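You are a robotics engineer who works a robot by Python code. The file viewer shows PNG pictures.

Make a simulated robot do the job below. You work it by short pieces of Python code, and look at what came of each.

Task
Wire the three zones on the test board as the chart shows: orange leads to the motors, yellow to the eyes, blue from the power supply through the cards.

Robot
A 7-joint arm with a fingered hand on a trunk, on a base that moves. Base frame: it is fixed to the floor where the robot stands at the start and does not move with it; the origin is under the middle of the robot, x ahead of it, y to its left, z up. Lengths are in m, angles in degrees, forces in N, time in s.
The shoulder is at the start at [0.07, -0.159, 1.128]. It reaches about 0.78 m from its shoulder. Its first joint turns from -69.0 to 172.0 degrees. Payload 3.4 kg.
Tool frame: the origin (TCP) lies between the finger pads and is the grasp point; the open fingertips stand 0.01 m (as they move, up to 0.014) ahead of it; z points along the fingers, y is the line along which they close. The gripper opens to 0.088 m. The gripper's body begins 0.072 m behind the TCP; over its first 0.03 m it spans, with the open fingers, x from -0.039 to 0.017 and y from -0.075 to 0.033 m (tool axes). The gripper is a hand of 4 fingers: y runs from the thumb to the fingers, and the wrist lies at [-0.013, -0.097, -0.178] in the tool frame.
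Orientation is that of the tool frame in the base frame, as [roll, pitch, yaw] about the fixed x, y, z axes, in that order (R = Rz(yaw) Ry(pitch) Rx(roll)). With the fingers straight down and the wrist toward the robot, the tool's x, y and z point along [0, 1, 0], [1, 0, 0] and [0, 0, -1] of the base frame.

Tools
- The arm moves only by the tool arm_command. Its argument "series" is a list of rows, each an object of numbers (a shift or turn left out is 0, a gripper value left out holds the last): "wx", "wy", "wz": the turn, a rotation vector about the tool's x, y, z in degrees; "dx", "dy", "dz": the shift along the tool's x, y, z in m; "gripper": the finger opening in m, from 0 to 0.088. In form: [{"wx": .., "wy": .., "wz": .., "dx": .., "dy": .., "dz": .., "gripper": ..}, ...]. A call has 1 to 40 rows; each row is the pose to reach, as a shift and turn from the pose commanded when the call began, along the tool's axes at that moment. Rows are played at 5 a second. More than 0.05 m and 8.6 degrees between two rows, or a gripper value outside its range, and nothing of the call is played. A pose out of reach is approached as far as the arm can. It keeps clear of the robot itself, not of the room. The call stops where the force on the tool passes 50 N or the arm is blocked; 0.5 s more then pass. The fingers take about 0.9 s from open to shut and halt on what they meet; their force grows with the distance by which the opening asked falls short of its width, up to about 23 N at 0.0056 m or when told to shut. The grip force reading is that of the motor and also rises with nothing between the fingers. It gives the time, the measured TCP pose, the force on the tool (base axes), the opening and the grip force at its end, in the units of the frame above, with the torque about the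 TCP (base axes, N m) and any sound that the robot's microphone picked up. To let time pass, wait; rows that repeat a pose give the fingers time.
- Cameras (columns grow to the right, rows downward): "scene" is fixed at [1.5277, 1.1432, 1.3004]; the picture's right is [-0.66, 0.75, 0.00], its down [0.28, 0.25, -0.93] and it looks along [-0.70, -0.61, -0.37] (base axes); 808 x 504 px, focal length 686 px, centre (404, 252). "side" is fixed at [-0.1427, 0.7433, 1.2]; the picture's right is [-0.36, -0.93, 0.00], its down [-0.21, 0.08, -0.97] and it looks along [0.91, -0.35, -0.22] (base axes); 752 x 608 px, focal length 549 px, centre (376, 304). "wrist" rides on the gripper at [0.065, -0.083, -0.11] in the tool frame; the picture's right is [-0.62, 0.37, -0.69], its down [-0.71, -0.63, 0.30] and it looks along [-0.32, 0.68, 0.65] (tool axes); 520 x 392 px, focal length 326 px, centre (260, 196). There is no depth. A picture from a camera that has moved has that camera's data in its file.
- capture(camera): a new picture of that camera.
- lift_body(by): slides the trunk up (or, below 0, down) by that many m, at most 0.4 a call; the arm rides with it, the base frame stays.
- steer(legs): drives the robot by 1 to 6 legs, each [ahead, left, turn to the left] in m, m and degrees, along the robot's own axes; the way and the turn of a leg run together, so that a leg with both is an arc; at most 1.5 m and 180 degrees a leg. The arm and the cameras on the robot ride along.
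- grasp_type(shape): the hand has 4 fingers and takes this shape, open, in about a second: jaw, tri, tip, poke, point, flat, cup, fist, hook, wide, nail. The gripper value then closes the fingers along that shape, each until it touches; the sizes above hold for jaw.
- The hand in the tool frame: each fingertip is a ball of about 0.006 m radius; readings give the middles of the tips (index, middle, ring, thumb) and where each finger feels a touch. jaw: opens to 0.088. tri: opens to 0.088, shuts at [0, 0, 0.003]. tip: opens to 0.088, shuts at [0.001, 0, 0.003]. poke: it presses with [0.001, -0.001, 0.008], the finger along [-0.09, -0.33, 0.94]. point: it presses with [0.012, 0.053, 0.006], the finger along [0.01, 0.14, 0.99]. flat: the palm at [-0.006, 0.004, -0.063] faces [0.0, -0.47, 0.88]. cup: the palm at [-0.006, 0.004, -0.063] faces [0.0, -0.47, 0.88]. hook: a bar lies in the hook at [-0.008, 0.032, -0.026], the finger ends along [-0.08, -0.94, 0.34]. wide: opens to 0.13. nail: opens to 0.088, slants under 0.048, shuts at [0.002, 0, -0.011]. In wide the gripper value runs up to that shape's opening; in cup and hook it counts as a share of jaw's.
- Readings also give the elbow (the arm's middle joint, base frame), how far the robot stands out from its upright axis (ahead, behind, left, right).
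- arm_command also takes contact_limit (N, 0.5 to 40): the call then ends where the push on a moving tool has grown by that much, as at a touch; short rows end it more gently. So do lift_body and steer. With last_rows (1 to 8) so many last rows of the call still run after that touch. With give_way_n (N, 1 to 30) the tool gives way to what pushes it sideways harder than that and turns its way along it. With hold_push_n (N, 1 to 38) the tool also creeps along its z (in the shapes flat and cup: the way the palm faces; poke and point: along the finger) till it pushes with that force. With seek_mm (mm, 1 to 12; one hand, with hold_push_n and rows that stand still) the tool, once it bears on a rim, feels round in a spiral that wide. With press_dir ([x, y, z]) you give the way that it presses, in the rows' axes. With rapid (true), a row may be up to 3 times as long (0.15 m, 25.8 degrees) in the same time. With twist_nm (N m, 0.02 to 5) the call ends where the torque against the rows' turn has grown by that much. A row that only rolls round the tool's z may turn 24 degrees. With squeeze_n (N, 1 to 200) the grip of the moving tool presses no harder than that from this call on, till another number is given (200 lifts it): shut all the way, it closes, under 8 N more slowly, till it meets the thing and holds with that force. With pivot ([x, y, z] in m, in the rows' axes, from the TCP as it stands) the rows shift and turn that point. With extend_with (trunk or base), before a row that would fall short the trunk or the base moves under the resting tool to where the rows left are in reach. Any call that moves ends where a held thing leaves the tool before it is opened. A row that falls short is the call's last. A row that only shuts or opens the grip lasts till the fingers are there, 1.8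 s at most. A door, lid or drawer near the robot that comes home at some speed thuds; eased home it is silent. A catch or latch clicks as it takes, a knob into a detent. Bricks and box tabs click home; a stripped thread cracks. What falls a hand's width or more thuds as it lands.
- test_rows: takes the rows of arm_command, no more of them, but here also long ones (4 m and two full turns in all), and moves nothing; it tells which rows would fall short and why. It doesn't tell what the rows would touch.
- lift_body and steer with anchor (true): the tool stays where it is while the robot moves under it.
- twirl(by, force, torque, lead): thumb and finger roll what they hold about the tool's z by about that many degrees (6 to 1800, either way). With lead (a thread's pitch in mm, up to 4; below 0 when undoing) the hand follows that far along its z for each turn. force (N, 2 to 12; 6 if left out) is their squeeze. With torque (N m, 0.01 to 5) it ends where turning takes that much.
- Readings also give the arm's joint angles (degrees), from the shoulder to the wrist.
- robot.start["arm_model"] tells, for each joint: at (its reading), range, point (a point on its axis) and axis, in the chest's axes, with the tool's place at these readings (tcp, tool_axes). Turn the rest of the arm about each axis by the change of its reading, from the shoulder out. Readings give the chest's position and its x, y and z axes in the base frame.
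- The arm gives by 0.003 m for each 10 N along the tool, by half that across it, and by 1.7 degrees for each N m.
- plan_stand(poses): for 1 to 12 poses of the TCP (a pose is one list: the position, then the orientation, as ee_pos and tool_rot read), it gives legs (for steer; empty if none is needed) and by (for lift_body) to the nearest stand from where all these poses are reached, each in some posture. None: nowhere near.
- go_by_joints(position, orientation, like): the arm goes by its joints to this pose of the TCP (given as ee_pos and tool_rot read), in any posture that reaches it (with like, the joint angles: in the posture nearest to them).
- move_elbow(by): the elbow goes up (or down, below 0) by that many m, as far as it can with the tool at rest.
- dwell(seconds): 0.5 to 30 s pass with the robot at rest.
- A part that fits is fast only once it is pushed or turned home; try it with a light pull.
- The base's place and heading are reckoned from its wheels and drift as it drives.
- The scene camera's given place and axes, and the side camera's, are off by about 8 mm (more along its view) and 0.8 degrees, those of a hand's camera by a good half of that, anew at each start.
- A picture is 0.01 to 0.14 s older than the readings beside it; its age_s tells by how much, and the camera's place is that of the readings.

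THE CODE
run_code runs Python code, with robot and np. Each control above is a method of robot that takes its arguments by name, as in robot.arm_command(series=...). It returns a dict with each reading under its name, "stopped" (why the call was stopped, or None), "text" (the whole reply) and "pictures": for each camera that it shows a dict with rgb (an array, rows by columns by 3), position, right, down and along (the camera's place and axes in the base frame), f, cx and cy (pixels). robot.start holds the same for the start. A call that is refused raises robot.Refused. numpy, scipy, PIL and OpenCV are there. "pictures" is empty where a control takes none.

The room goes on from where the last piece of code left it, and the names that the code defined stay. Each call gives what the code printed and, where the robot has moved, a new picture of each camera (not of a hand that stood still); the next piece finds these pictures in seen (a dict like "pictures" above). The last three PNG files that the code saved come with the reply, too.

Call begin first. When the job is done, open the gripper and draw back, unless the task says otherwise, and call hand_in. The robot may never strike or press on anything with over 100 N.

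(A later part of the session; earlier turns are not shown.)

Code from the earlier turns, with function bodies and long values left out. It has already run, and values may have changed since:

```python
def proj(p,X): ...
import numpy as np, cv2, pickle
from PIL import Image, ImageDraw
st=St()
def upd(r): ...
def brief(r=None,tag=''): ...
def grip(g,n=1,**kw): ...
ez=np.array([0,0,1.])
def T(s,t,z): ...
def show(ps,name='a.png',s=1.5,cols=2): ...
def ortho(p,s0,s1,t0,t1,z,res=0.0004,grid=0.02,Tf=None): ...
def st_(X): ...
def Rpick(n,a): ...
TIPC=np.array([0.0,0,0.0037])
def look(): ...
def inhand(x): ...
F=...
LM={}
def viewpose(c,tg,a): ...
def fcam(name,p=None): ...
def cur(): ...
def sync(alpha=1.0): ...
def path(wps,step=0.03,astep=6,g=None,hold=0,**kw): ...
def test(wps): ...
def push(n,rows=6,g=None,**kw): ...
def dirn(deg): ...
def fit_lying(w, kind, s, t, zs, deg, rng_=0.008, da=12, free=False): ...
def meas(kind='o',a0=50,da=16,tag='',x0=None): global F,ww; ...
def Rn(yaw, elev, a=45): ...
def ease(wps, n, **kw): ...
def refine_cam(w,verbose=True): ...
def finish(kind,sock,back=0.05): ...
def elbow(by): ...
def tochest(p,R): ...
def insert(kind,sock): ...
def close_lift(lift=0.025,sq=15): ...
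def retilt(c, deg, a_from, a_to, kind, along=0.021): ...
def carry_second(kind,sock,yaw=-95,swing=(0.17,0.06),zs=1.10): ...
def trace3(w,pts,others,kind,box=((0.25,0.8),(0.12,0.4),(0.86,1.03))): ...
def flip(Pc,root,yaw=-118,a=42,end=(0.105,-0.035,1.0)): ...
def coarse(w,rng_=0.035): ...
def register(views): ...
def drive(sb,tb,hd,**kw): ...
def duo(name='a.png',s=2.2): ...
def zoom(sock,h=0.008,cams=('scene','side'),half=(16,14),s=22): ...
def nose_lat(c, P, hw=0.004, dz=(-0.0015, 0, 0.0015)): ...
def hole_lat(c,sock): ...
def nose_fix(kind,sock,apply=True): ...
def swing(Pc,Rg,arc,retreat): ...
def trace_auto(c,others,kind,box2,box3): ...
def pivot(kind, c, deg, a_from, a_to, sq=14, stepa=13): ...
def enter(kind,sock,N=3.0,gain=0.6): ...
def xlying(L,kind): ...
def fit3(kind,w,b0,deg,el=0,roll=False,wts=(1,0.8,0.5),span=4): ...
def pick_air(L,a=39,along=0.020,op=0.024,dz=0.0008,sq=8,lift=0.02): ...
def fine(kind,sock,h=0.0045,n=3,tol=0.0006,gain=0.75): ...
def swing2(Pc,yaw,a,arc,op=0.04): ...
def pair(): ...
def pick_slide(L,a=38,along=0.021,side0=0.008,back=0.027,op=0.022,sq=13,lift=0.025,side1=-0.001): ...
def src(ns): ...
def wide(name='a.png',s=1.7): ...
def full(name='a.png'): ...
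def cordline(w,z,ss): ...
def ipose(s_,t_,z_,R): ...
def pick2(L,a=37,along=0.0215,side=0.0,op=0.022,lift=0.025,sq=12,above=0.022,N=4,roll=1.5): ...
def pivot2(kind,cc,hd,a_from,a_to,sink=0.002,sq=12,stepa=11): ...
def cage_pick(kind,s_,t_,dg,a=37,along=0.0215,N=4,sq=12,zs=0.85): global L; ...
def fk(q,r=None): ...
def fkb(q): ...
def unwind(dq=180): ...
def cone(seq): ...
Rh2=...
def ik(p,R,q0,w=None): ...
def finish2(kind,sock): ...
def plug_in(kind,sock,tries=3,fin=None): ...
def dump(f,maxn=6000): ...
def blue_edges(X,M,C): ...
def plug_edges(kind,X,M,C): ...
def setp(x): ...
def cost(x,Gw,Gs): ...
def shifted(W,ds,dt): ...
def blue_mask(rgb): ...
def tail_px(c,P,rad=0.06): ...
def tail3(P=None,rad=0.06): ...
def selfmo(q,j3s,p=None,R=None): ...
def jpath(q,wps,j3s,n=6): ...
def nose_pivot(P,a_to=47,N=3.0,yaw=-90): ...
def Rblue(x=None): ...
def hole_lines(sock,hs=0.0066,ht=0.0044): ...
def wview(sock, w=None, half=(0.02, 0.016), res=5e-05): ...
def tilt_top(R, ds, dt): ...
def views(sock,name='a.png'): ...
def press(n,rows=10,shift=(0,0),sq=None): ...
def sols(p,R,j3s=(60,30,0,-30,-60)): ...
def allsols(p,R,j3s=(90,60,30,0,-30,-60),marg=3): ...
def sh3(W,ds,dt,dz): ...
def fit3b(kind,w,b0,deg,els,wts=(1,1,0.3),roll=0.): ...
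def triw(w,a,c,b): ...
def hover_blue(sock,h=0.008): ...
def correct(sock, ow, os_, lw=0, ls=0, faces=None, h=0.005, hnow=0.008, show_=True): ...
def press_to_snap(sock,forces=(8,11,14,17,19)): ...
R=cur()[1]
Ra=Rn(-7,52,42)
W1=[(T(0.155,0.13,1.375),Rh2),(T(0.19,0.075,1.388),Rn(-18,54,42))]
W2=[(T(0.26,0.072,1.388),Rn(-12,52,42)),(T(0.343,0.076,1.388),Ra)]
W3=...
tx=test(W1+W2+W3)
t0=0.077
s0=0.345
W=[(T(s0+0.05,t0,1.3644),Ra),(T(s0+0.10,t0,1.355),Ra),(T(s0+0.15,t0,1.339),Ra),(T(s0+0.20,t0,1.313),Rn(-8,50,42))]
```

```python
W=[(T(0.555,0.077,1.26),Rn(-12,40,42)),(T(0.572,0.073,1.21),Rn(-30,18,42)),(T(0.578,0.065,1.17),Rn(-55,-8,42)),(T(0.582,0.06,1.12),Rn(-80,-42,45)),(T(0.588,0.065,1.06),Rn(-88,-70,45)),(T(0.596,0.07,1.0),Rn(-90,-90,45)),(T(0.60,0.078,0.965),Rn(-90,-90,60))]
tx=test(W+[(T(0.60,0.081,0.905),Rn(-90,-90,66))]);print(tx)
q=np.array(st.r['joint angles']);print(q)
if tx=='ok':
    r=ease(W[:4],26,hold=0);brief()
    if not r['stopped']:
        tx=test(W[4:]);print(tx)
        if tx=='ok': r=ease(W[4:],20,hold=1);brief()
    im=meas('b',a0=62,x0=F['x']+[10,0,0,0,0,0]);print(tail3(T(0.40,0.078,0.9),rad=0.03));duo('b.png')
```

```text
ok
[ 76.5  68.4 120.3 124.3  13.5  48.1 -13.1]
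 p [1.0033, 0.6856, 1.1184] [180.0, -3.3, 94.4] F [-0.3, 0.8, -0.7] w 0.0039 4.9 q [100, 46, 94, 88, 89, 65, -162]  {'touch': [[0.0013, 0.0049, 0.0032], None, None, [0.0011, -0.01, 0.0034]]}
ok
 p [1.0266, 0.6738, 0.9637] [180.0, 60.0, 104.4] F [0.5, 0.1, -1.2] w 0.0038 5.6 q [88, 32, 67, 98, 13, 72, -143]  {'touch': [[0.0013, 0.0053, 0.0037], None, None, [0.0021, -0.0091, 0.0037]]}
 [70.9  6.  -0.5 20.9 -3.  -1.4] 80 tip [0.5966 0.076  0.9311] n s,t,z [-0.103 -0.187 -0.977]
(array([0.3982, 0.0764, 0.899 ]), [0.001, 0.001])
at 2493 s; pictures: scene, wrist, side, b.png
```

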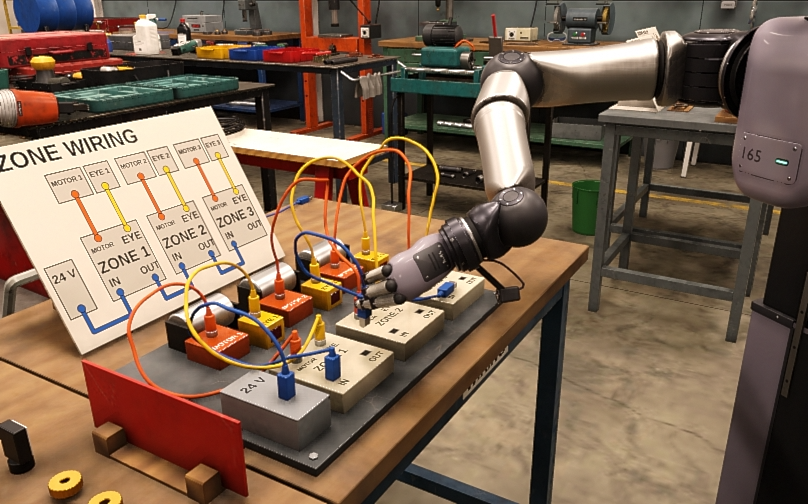

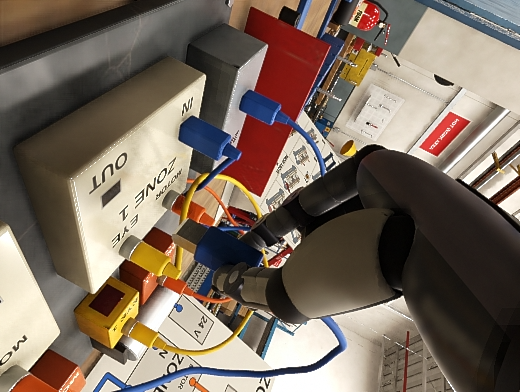

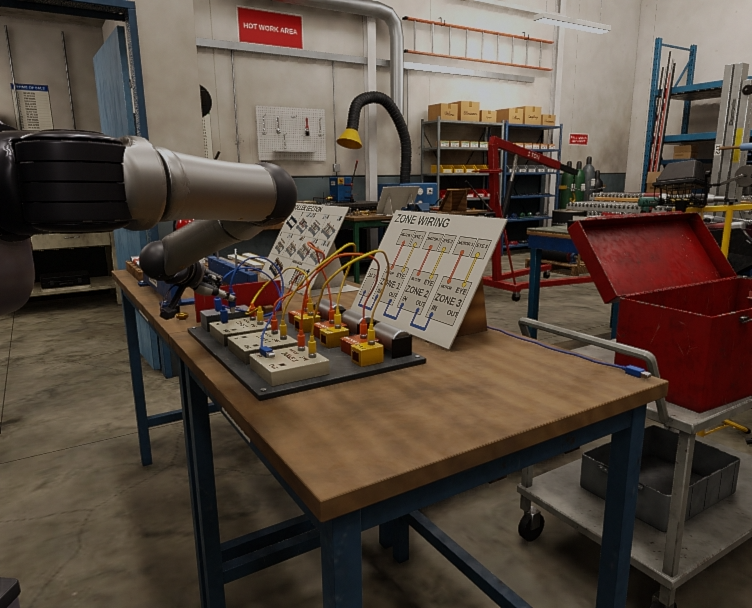

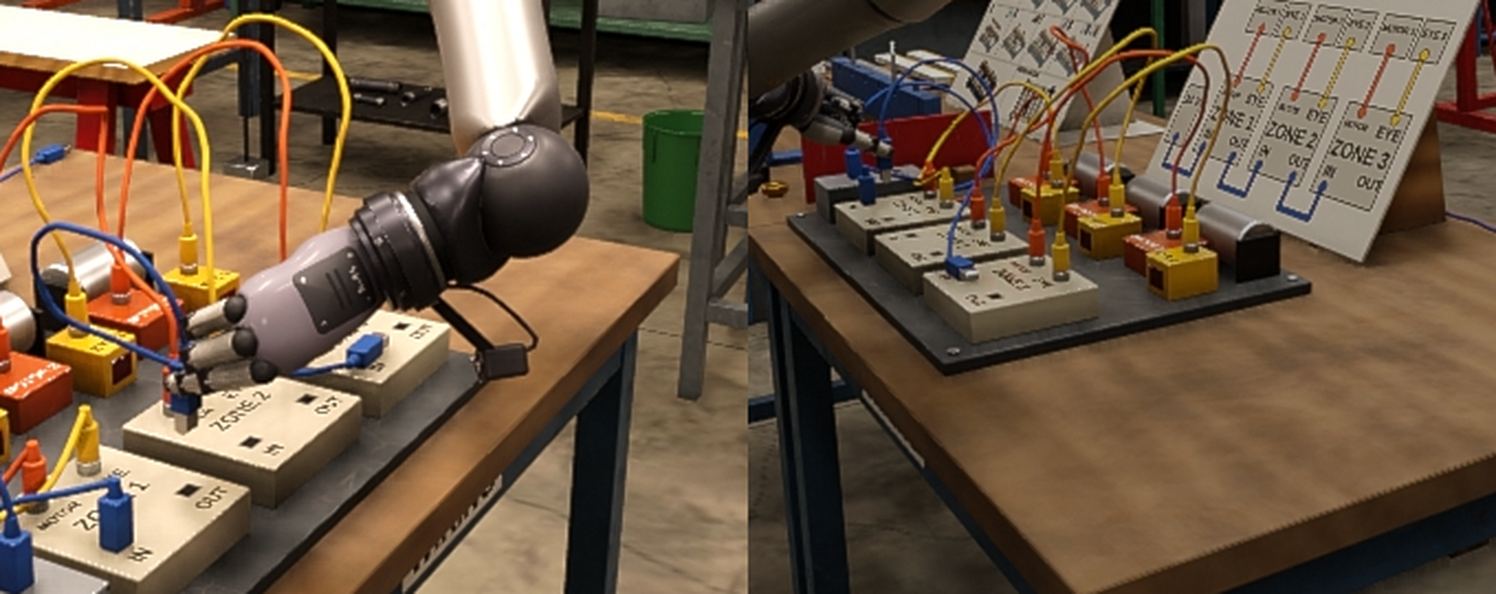

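```python
F['x'][1]=3.5;F['x'][2]=1;X_,M_=inhand(F['x']);F.update(X=X_,M=M_,n=M_[:,2],tip=X_+0.01*M_[:,2])
w=hover_blue('OUT1');Image.fromarray(st.im).save('b.png')
```

```text
reg ['tM1', 'tE1', 'tZ1', 'tI1', 'tO1', 'OUT1'] shift [-0.4 -1.   0.5] rms 0.21
 scene shift [-3.7 -1.2] q 0.77
 fit [70.8  6.1 -4.1 20.8 -2.3 -1.9] 89 | tip-socket mm [-1.6 -2.3 27.3] -> [ 0.1  0.5 27.4] | lean s,t [-2.6  0.1] | cam z 0.92
 p [1.0271, 0.6734, 0.9296] [162.6, 70.0, 84.2] F [-0.8, 0.3, 0.0] w 0.0038 5.9 q [81, 25, 63, 91, -1, 82, -134]  {'mean force': [0.41, 0.04, -0.67], 'touch': [[0.0003, 0.0066, 0.0046], None, None, [0.0012, -0.0093, 0.0033]]}
at 2496 s; pictures: scene, wrist, side, a.png, b.png
```

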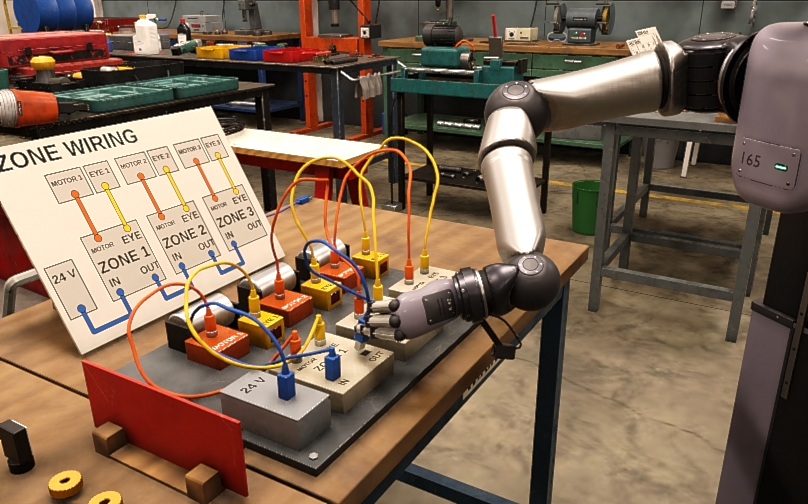

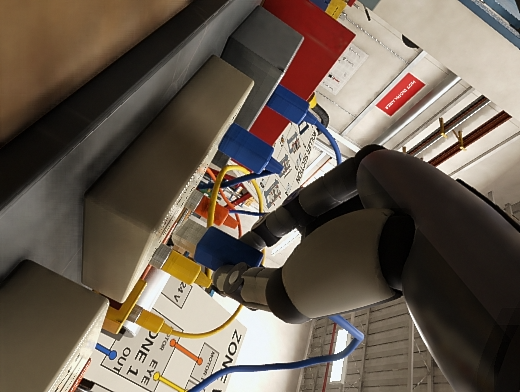

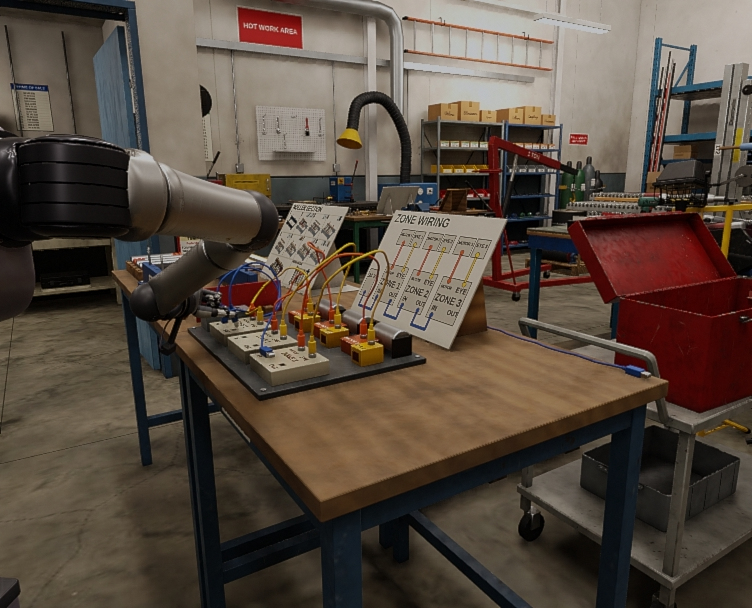

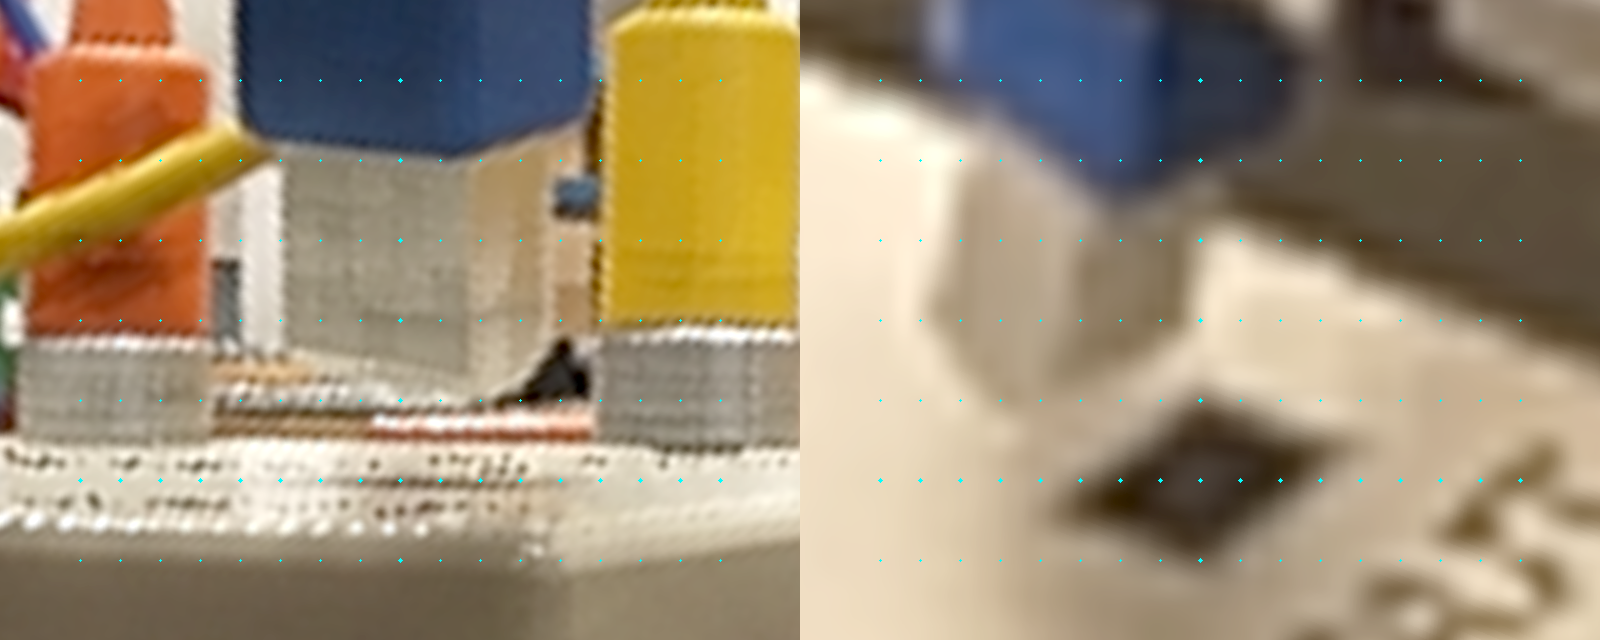

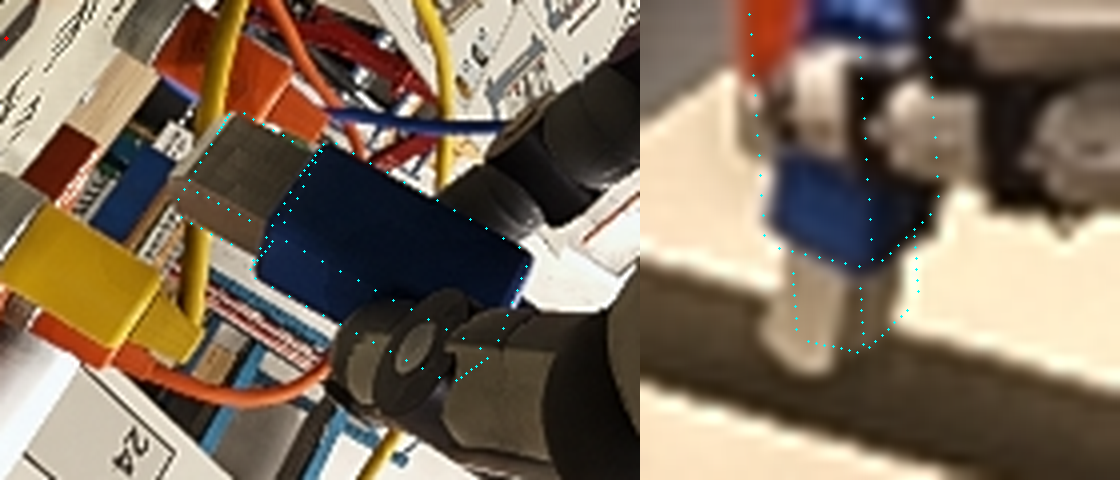

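```python
w=correct('OUT1',0.5,-8.0,0.0,11.5,h=0.010)
im=meas('b',a0=61,x0=np.array([61,0,2,20.8,-1.2,-1.9]),da=8)
```

```text
rs [[-0.89, 0.46], [-0.57, -0.82]] offset [3.31 7.44] lean [ -5.4 -10.3] phi0 27.5 yaw err 0
 [67.1  4.6  4.2 21.3 -1.8 -2. ] 94 tip [0.598  0.0772 0.9002] n s,t,z [-0.07  -0.114 -0.991]
at 2498 s; pictures: scene, wrist, side, a.png
```

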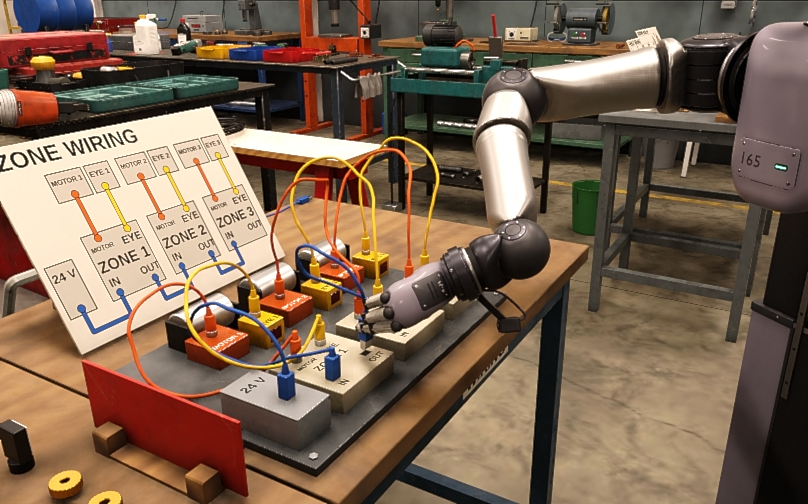

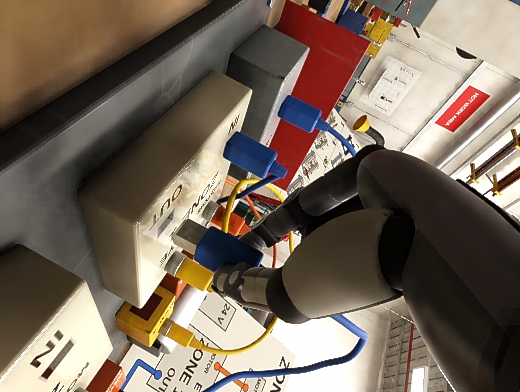

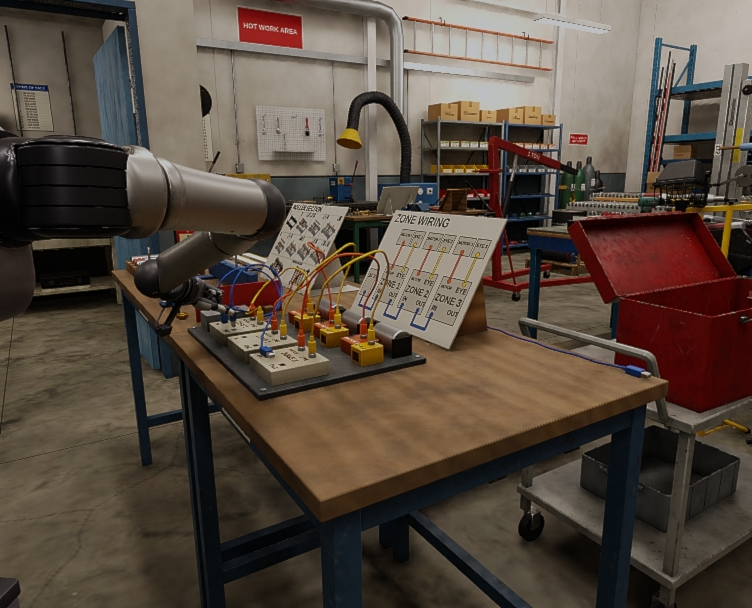

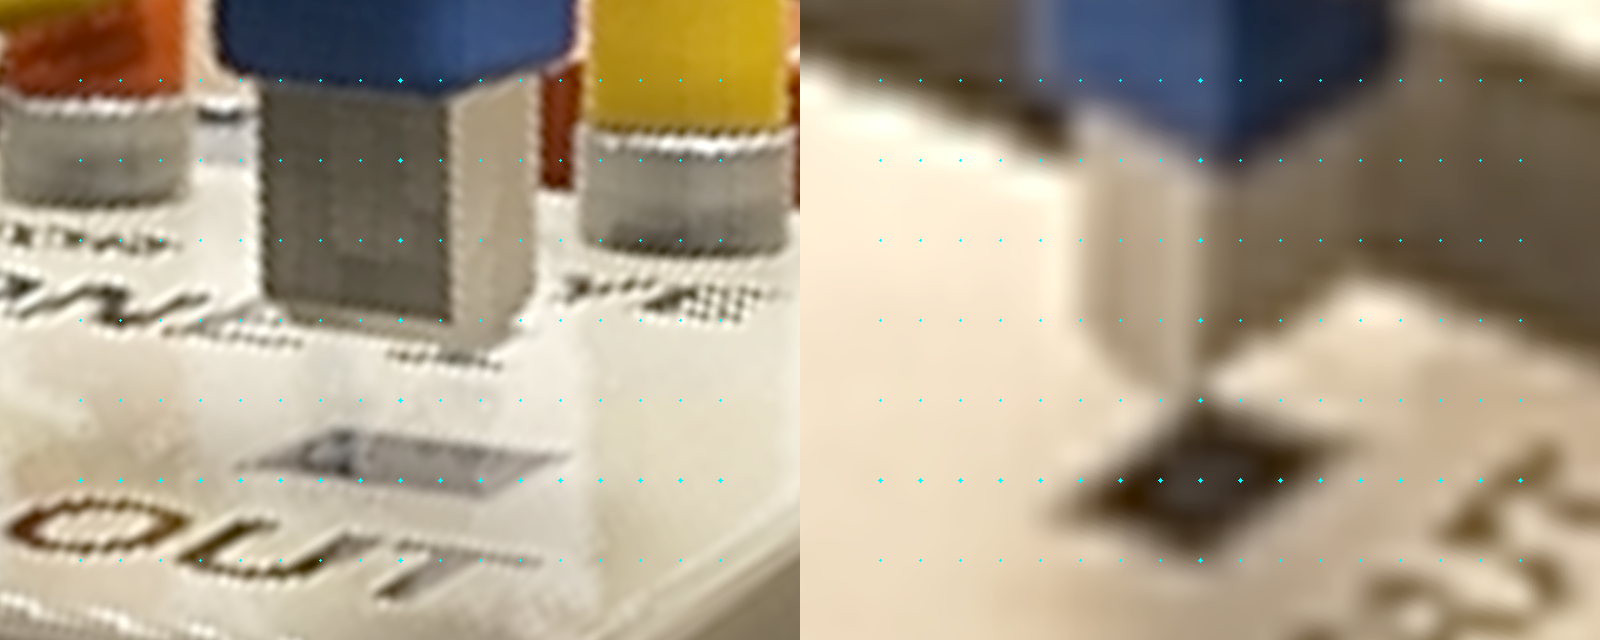

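```python
def set_tip(sock,h):
    p,R=cur();F['tip']=R.T@(T(*LM[sock])+h*ez-p)
set_tip('OUT1',0.009)
w=correct('OUT1',-0.2,0.2,0,0,faces=(187,84),h=0.005,hnow=0.009)
```

```text
rs [[-0.89, 0.45], [-0.57, -0.82]] offset [ 0.08 -0.3 ] lean [-0. -0.] phi0 26.7 yaw err -6.6
at 2499 s; pictures: scene, wrist, side, a.png
```

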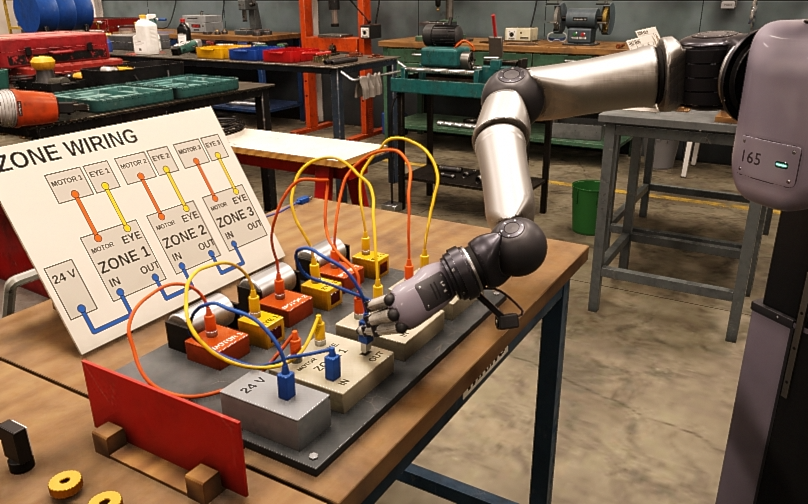

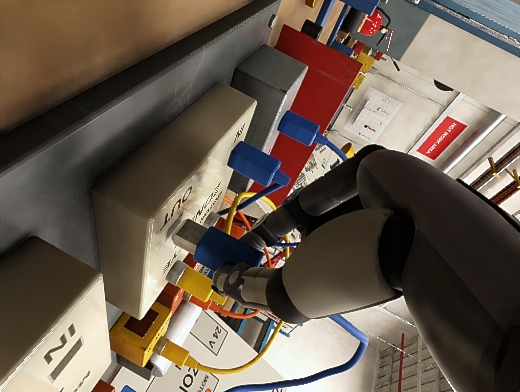

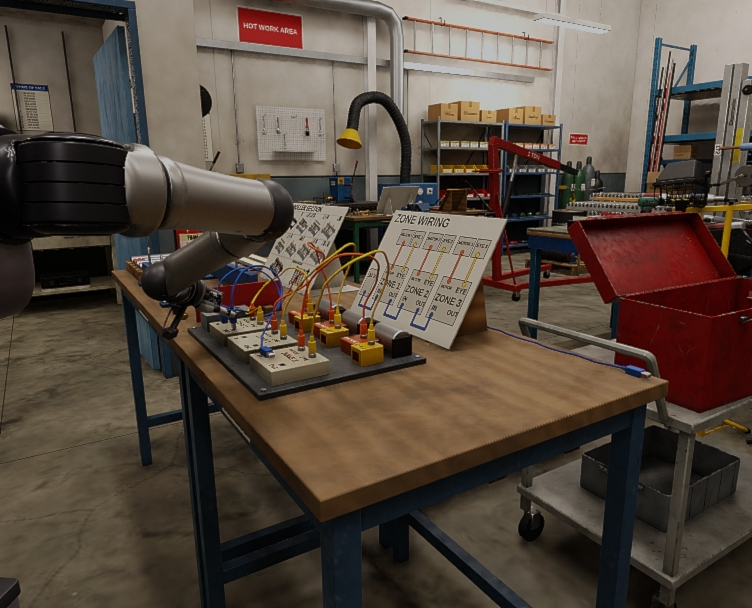

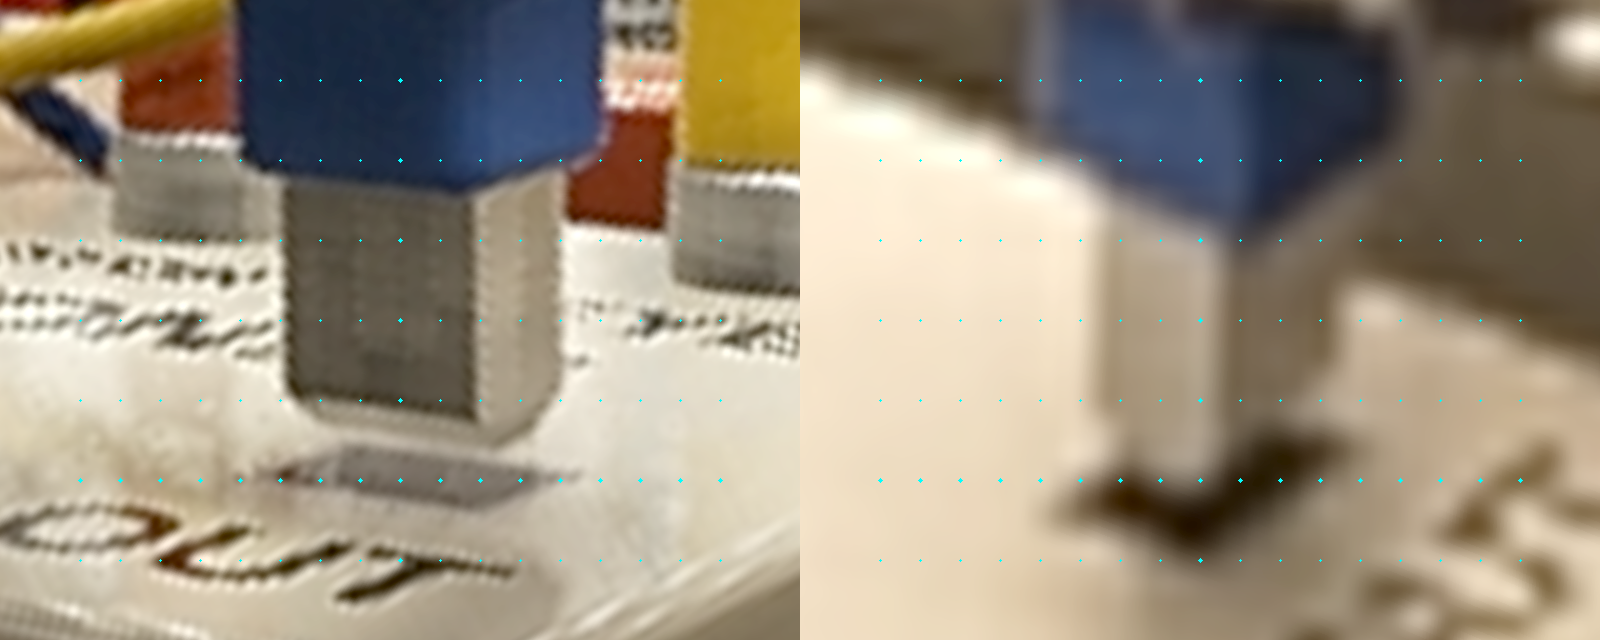

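```python
def enter_blue(sock):
    p0=st_(cur()[0]);r=push(3.0,14,squeeze_n=16);print('entry',r.get('mean force'),r.get('heard') or '','moved',np.round((st_(cur()[0])-p0)*1e3,1))
    ims=[wview(sock,look())[0],wview(sock,fcam('scene'))[0]]
    r=press(5.5);ims+=[wview(sock,look())[0],wview(sock,fcam('scene'))[0]];show(ims,s=0.8,cols=2)
correct('OUT1',0.45,0.4,h=0.004,hnow=0.005,show_=False);enter_blue('OUT1')
```

```text
rs [[-0.85, 0.53], [-0.57, -0.82]] offset [-0.58 -0.08] lean [-0. -0.] phi0 32.3 yaw err 0
entry [0.07, 0.15, 1.06]  moved [-1.4  1.  -7.2]
5.5 N: F [ 0.3 -0.2  4.3] moved [ 2.  -1.  -0.5]   grip 20.1
at 2505 s; pictures: scene, wrist, side, a.png
```

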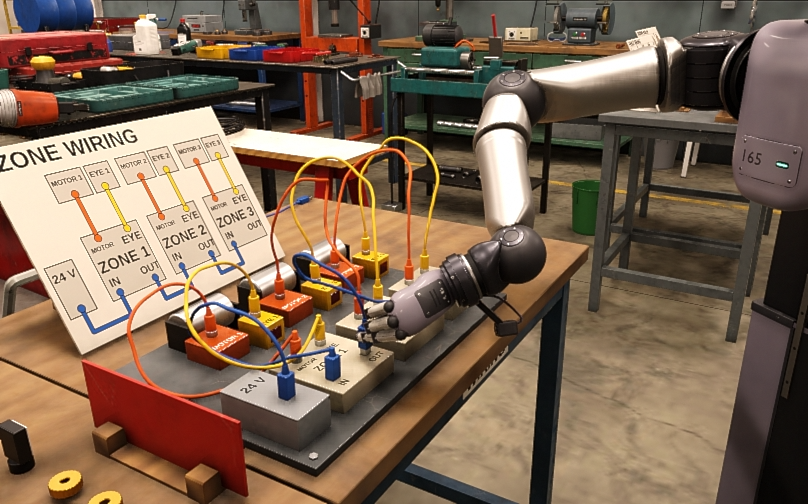

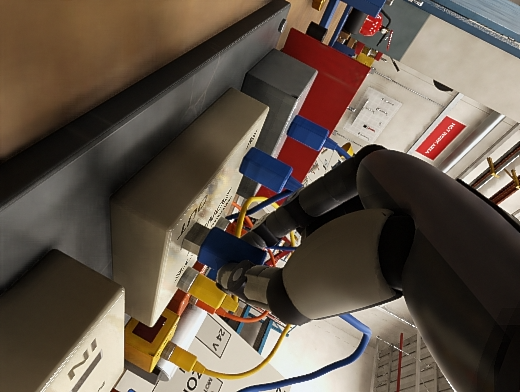

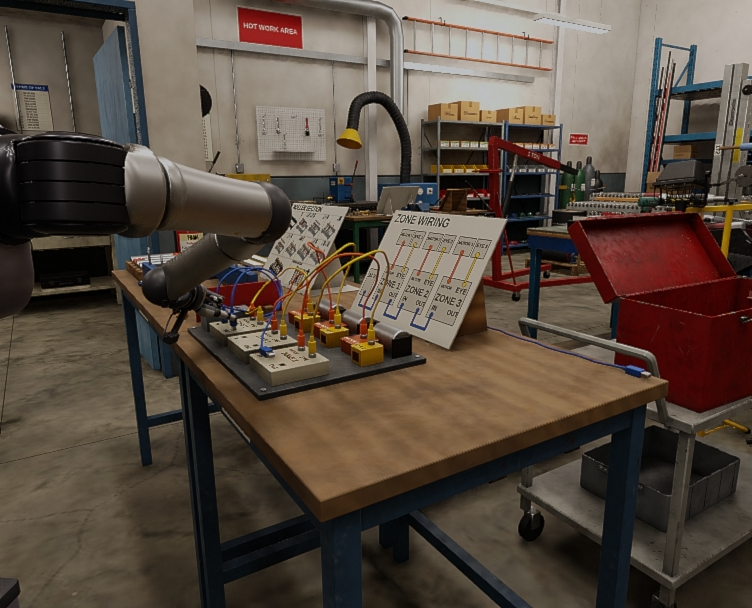

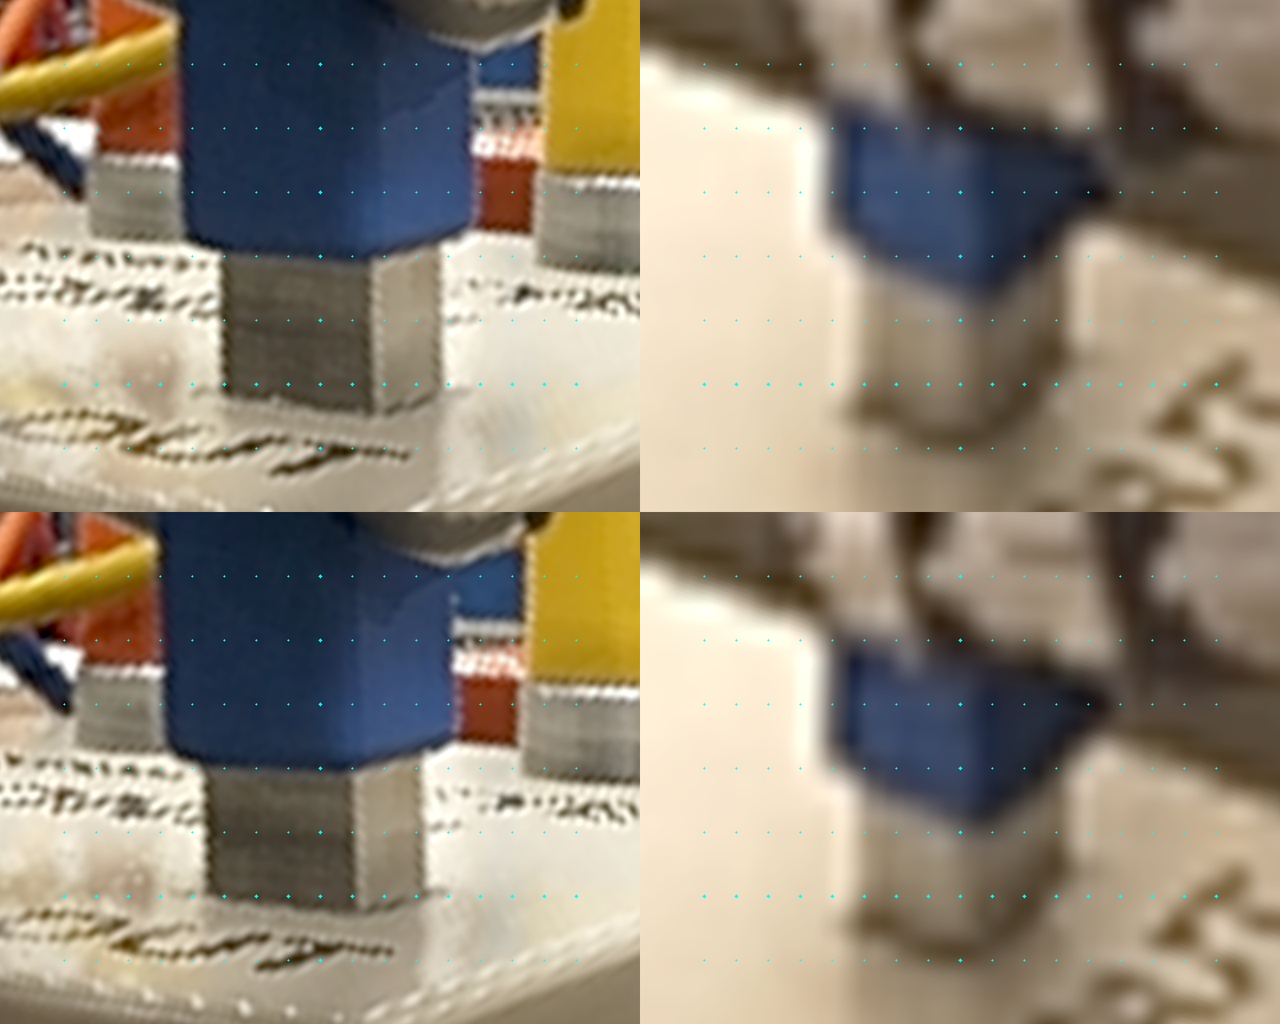

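```python
ok=press_to_snap('OUT1');brief()
if ok:
    im=finish('b','OUT1');brief();duo('b.png')
```

```text
8 N: F [0.6 0.4 6.4] moved [-1.7  0.6 -3.3]   grip 19.6
11 N: F [0.7 0.5 9.6] moved [ 0.1 -0.6 -2. ]   grip 23.3
14 N: F [ 0.2  0.6 12.5] moved [ 1.9  1.1 -0.1]   grip 23.0
17 N: F [-0.2  1.4 14.1] moved [-1.7 -0.3 -4.6] snap  grip 22.9
 p [1.0267, 0.6732, 0.9106] [178.8, 61.3, 103.8] F [0.3, -1.5, 15.6] w 0.0025 22.9 q [82, 29, 65, 92, 6, 70, -138]  {'mean force': [0.18, -1.45, 14.13], 'touch': [[0.0008, 0.006, 0.0041], None, None, [0.0009, -0.0089, 0.0028]], 'heard': 'snap'}
 standing OUT1 lean [2.2 3.1] gap mm 0.6 [-0.1 -0.2] 64
 p [1.0099, 0.7323, 0.973] [179.8, 60.7, 104.7] F [0.5, -0.5, -0.3] w 0.0268 0.1 q [87, 28, 70, 104, 13, 83, -142]
at 2523 s; pictures: scene, wrist, side, a.png, b.png
```

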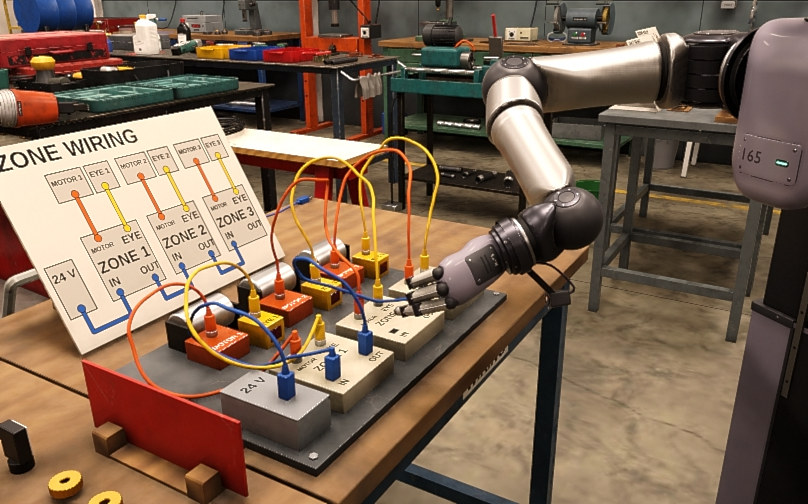

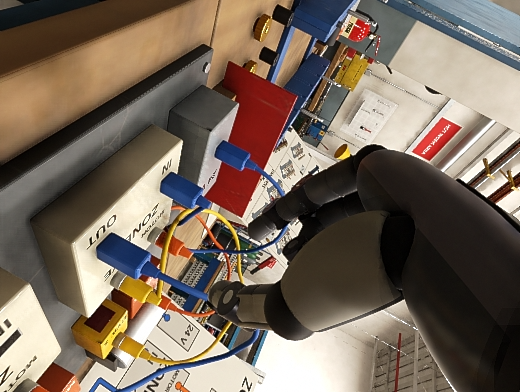

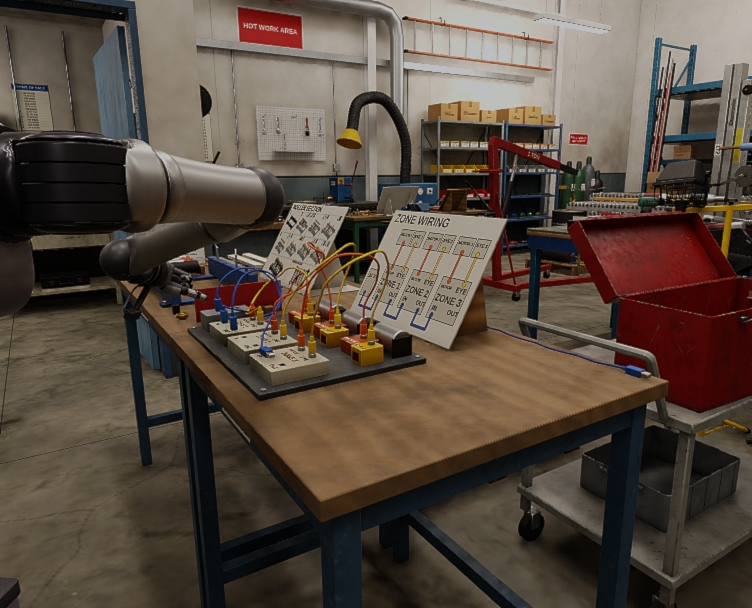

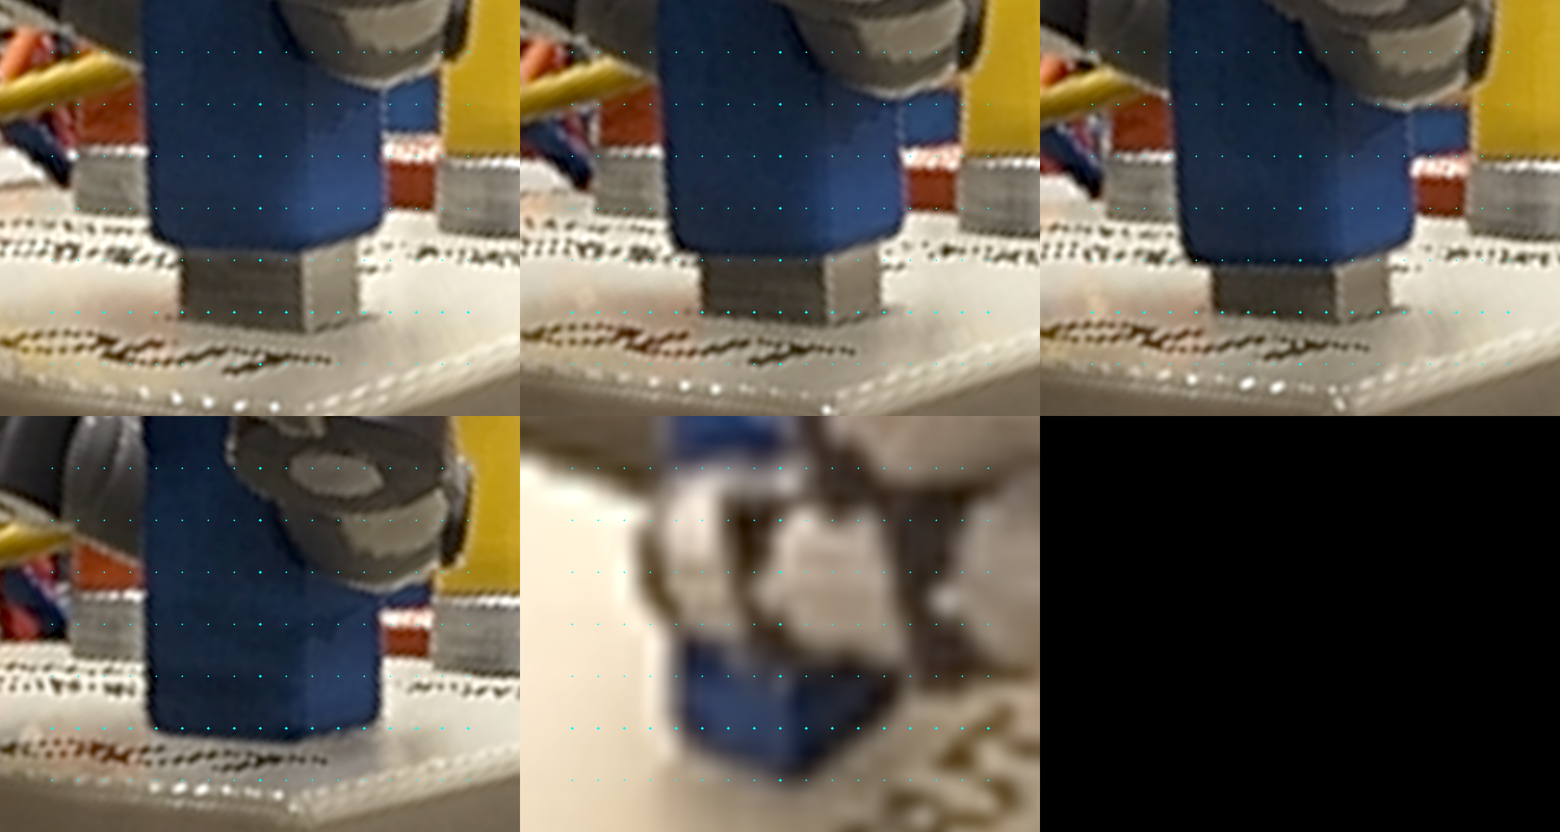

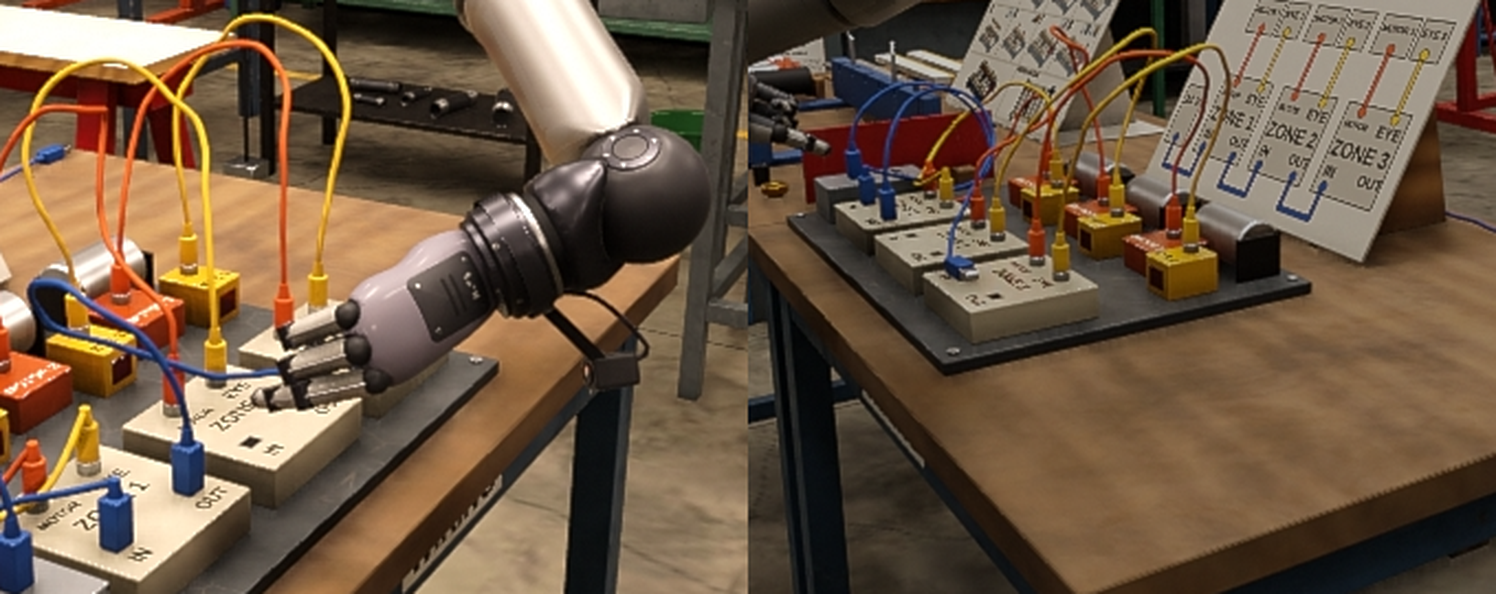

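```python
r=path([(T(0.585,0.005,1.03),Rn(-90,-90,45))],hold=1);elbow(0.3);sync();brief()
pp,RR=viewpose((0.32,-0.02,1.15),(0.41,0.12,0.89),55)
W=[(T(0.56,0.01,1.06),Rn(-90,-80,45)),(T(0.51,0.02,1.06),Rpick(dirn(-100),95)),(pp,RR)];tx=test(W);print(tx)
if tx=='ok':
    path(W,hold=2);brief();wv=refine_cam(look())
    Image.fromarray(ortho(wv,0.35,0.55,0.03,0.18,0.897,0.00025,0.01)).save('b.png')
```

```text
elbow [0.6989, 0.8207, 1.4082] [143, -10, 18, 112, 48, 33, -88] 
 p [0.9923, 0.7401, 1.0311] [179.9, 45.3, 104.8] F [-0.3, 0.7, -0.2] w 0.0268 0.1 q [143, -10, 19, 112, 48, 34, -89]  {'out of reach, approached as far as the arm can': 'row 1'}
ok
 p [0.7736, 0.621, 1.0278] [-145.9, 11.4, 115.3] F [-0.6, -0.4, -0.3] w 0.0268 0.0 q [154, -12, -19, 121, 33, -28, -86]  {'mean force': [-0.46, -0.42, -0.15]}
 reg ['tE3', 'tZ3', 'tO3', 'tO2', 'OUT3', 'OUT2'] shift [ 0.7 -0.5 -0. ] rms 0.09
at 2530 s; pictures: scene, wrist, side, b.png
```

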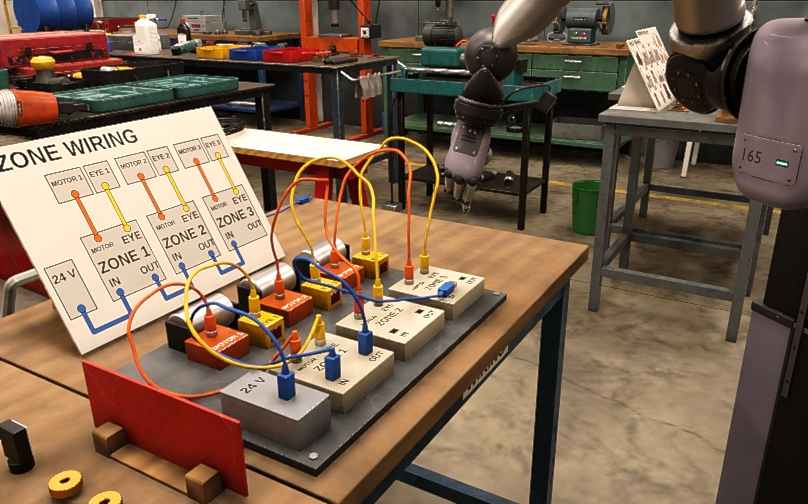

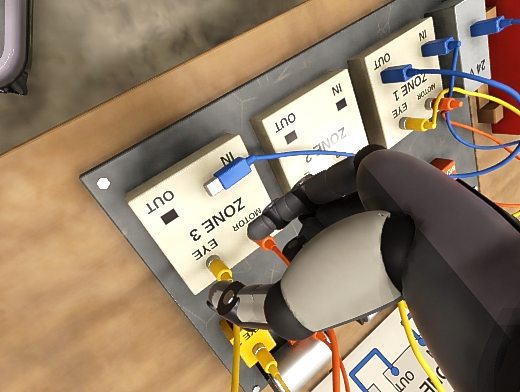

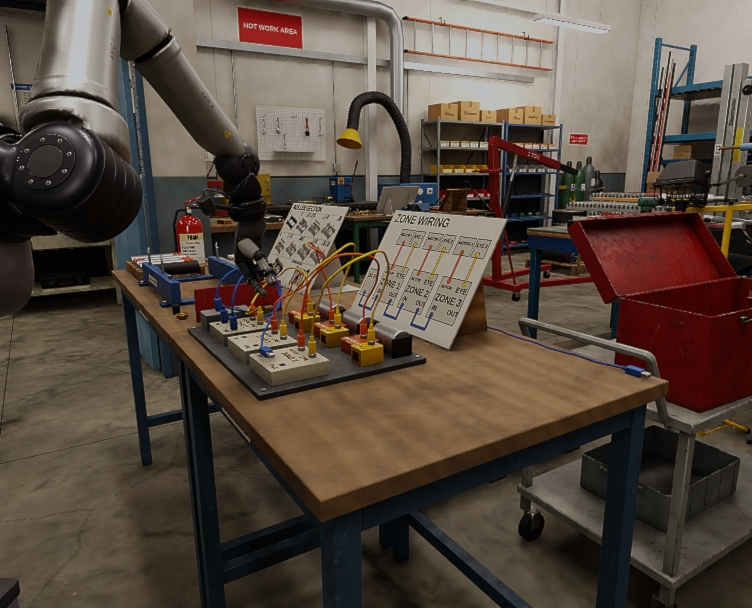

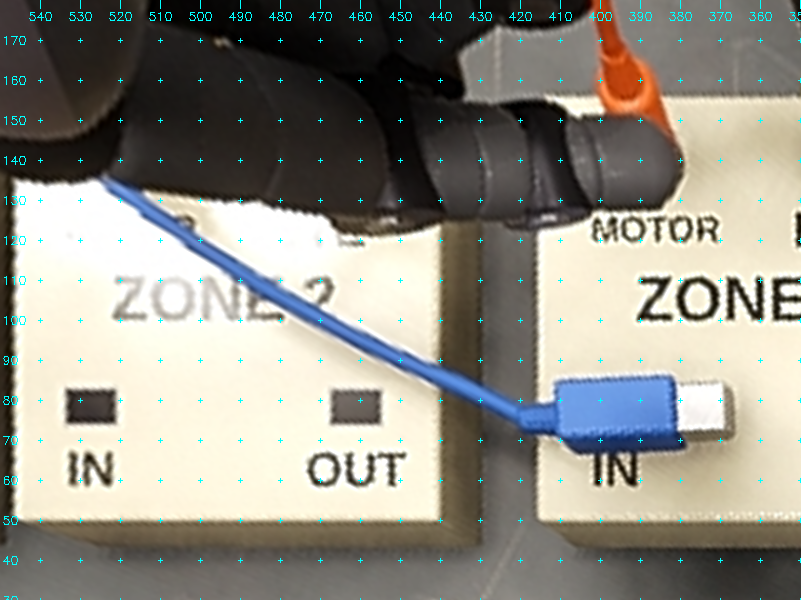

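```python
L=fit_lying(wv,'b',0.396,0.076,0.8895,179,rng_=0.004,da=6);print(np.round(st_(L['X']),4));im0=L['im']
R=Rpick(dirn(176),58);c=L['X']-0.021*L['n']
W=[(T(0.385,0.055,1.02),Rpick(dirn(-130),85)),(T(0.41,0.065,0.97),Rpick(dirn(-170),68)),(c-R@TIPC+0.035*ez,R)];tx=test(W+[(c-R@TIPC,R)]);print(tx)
if tx=='ok':
    grip(0.024);r=path(W,hold=2);brief()
    w=refine_cam(look());u=proj(w,c).astype(int);L2=fit_lying(w,'b',L['x'][0]*1e-3,L['x'][1]*1e-3,0.8895,L['x'][2],rng_=0.002,da=6);print(np.round(st_(L2['X']),4))
    show([im0,L2['im']],s=1.6);duo('b.png')
```

```text
lying [396.3  76.3 176.8  -2.8  -0.    0.1] score 100
[0.3803 0.0772 0.8958]
ok
 p [0.8319, 0.6258, 0.9362] [179.8, -32.3, -161.6] F [-0.8, 0.8, -0.1] w 0.0221 0.0 q [102, 9, 1, 49, 2, -101, -127]  {'mean force': [-0.25, 0.01, -0.23]}
 reg ['tZ3', 'tO3', 'OUT3', 'OUT2'] shift [ 1.3 -0.7 -0.6] rms 0.24
lying [395.4  75.7 174.8   0.1   0.    0.7] score 65
[0.3794 0.0772 0.8966]
at 2535 s; pictures: scene, wrist, side, a.png, b.png
```

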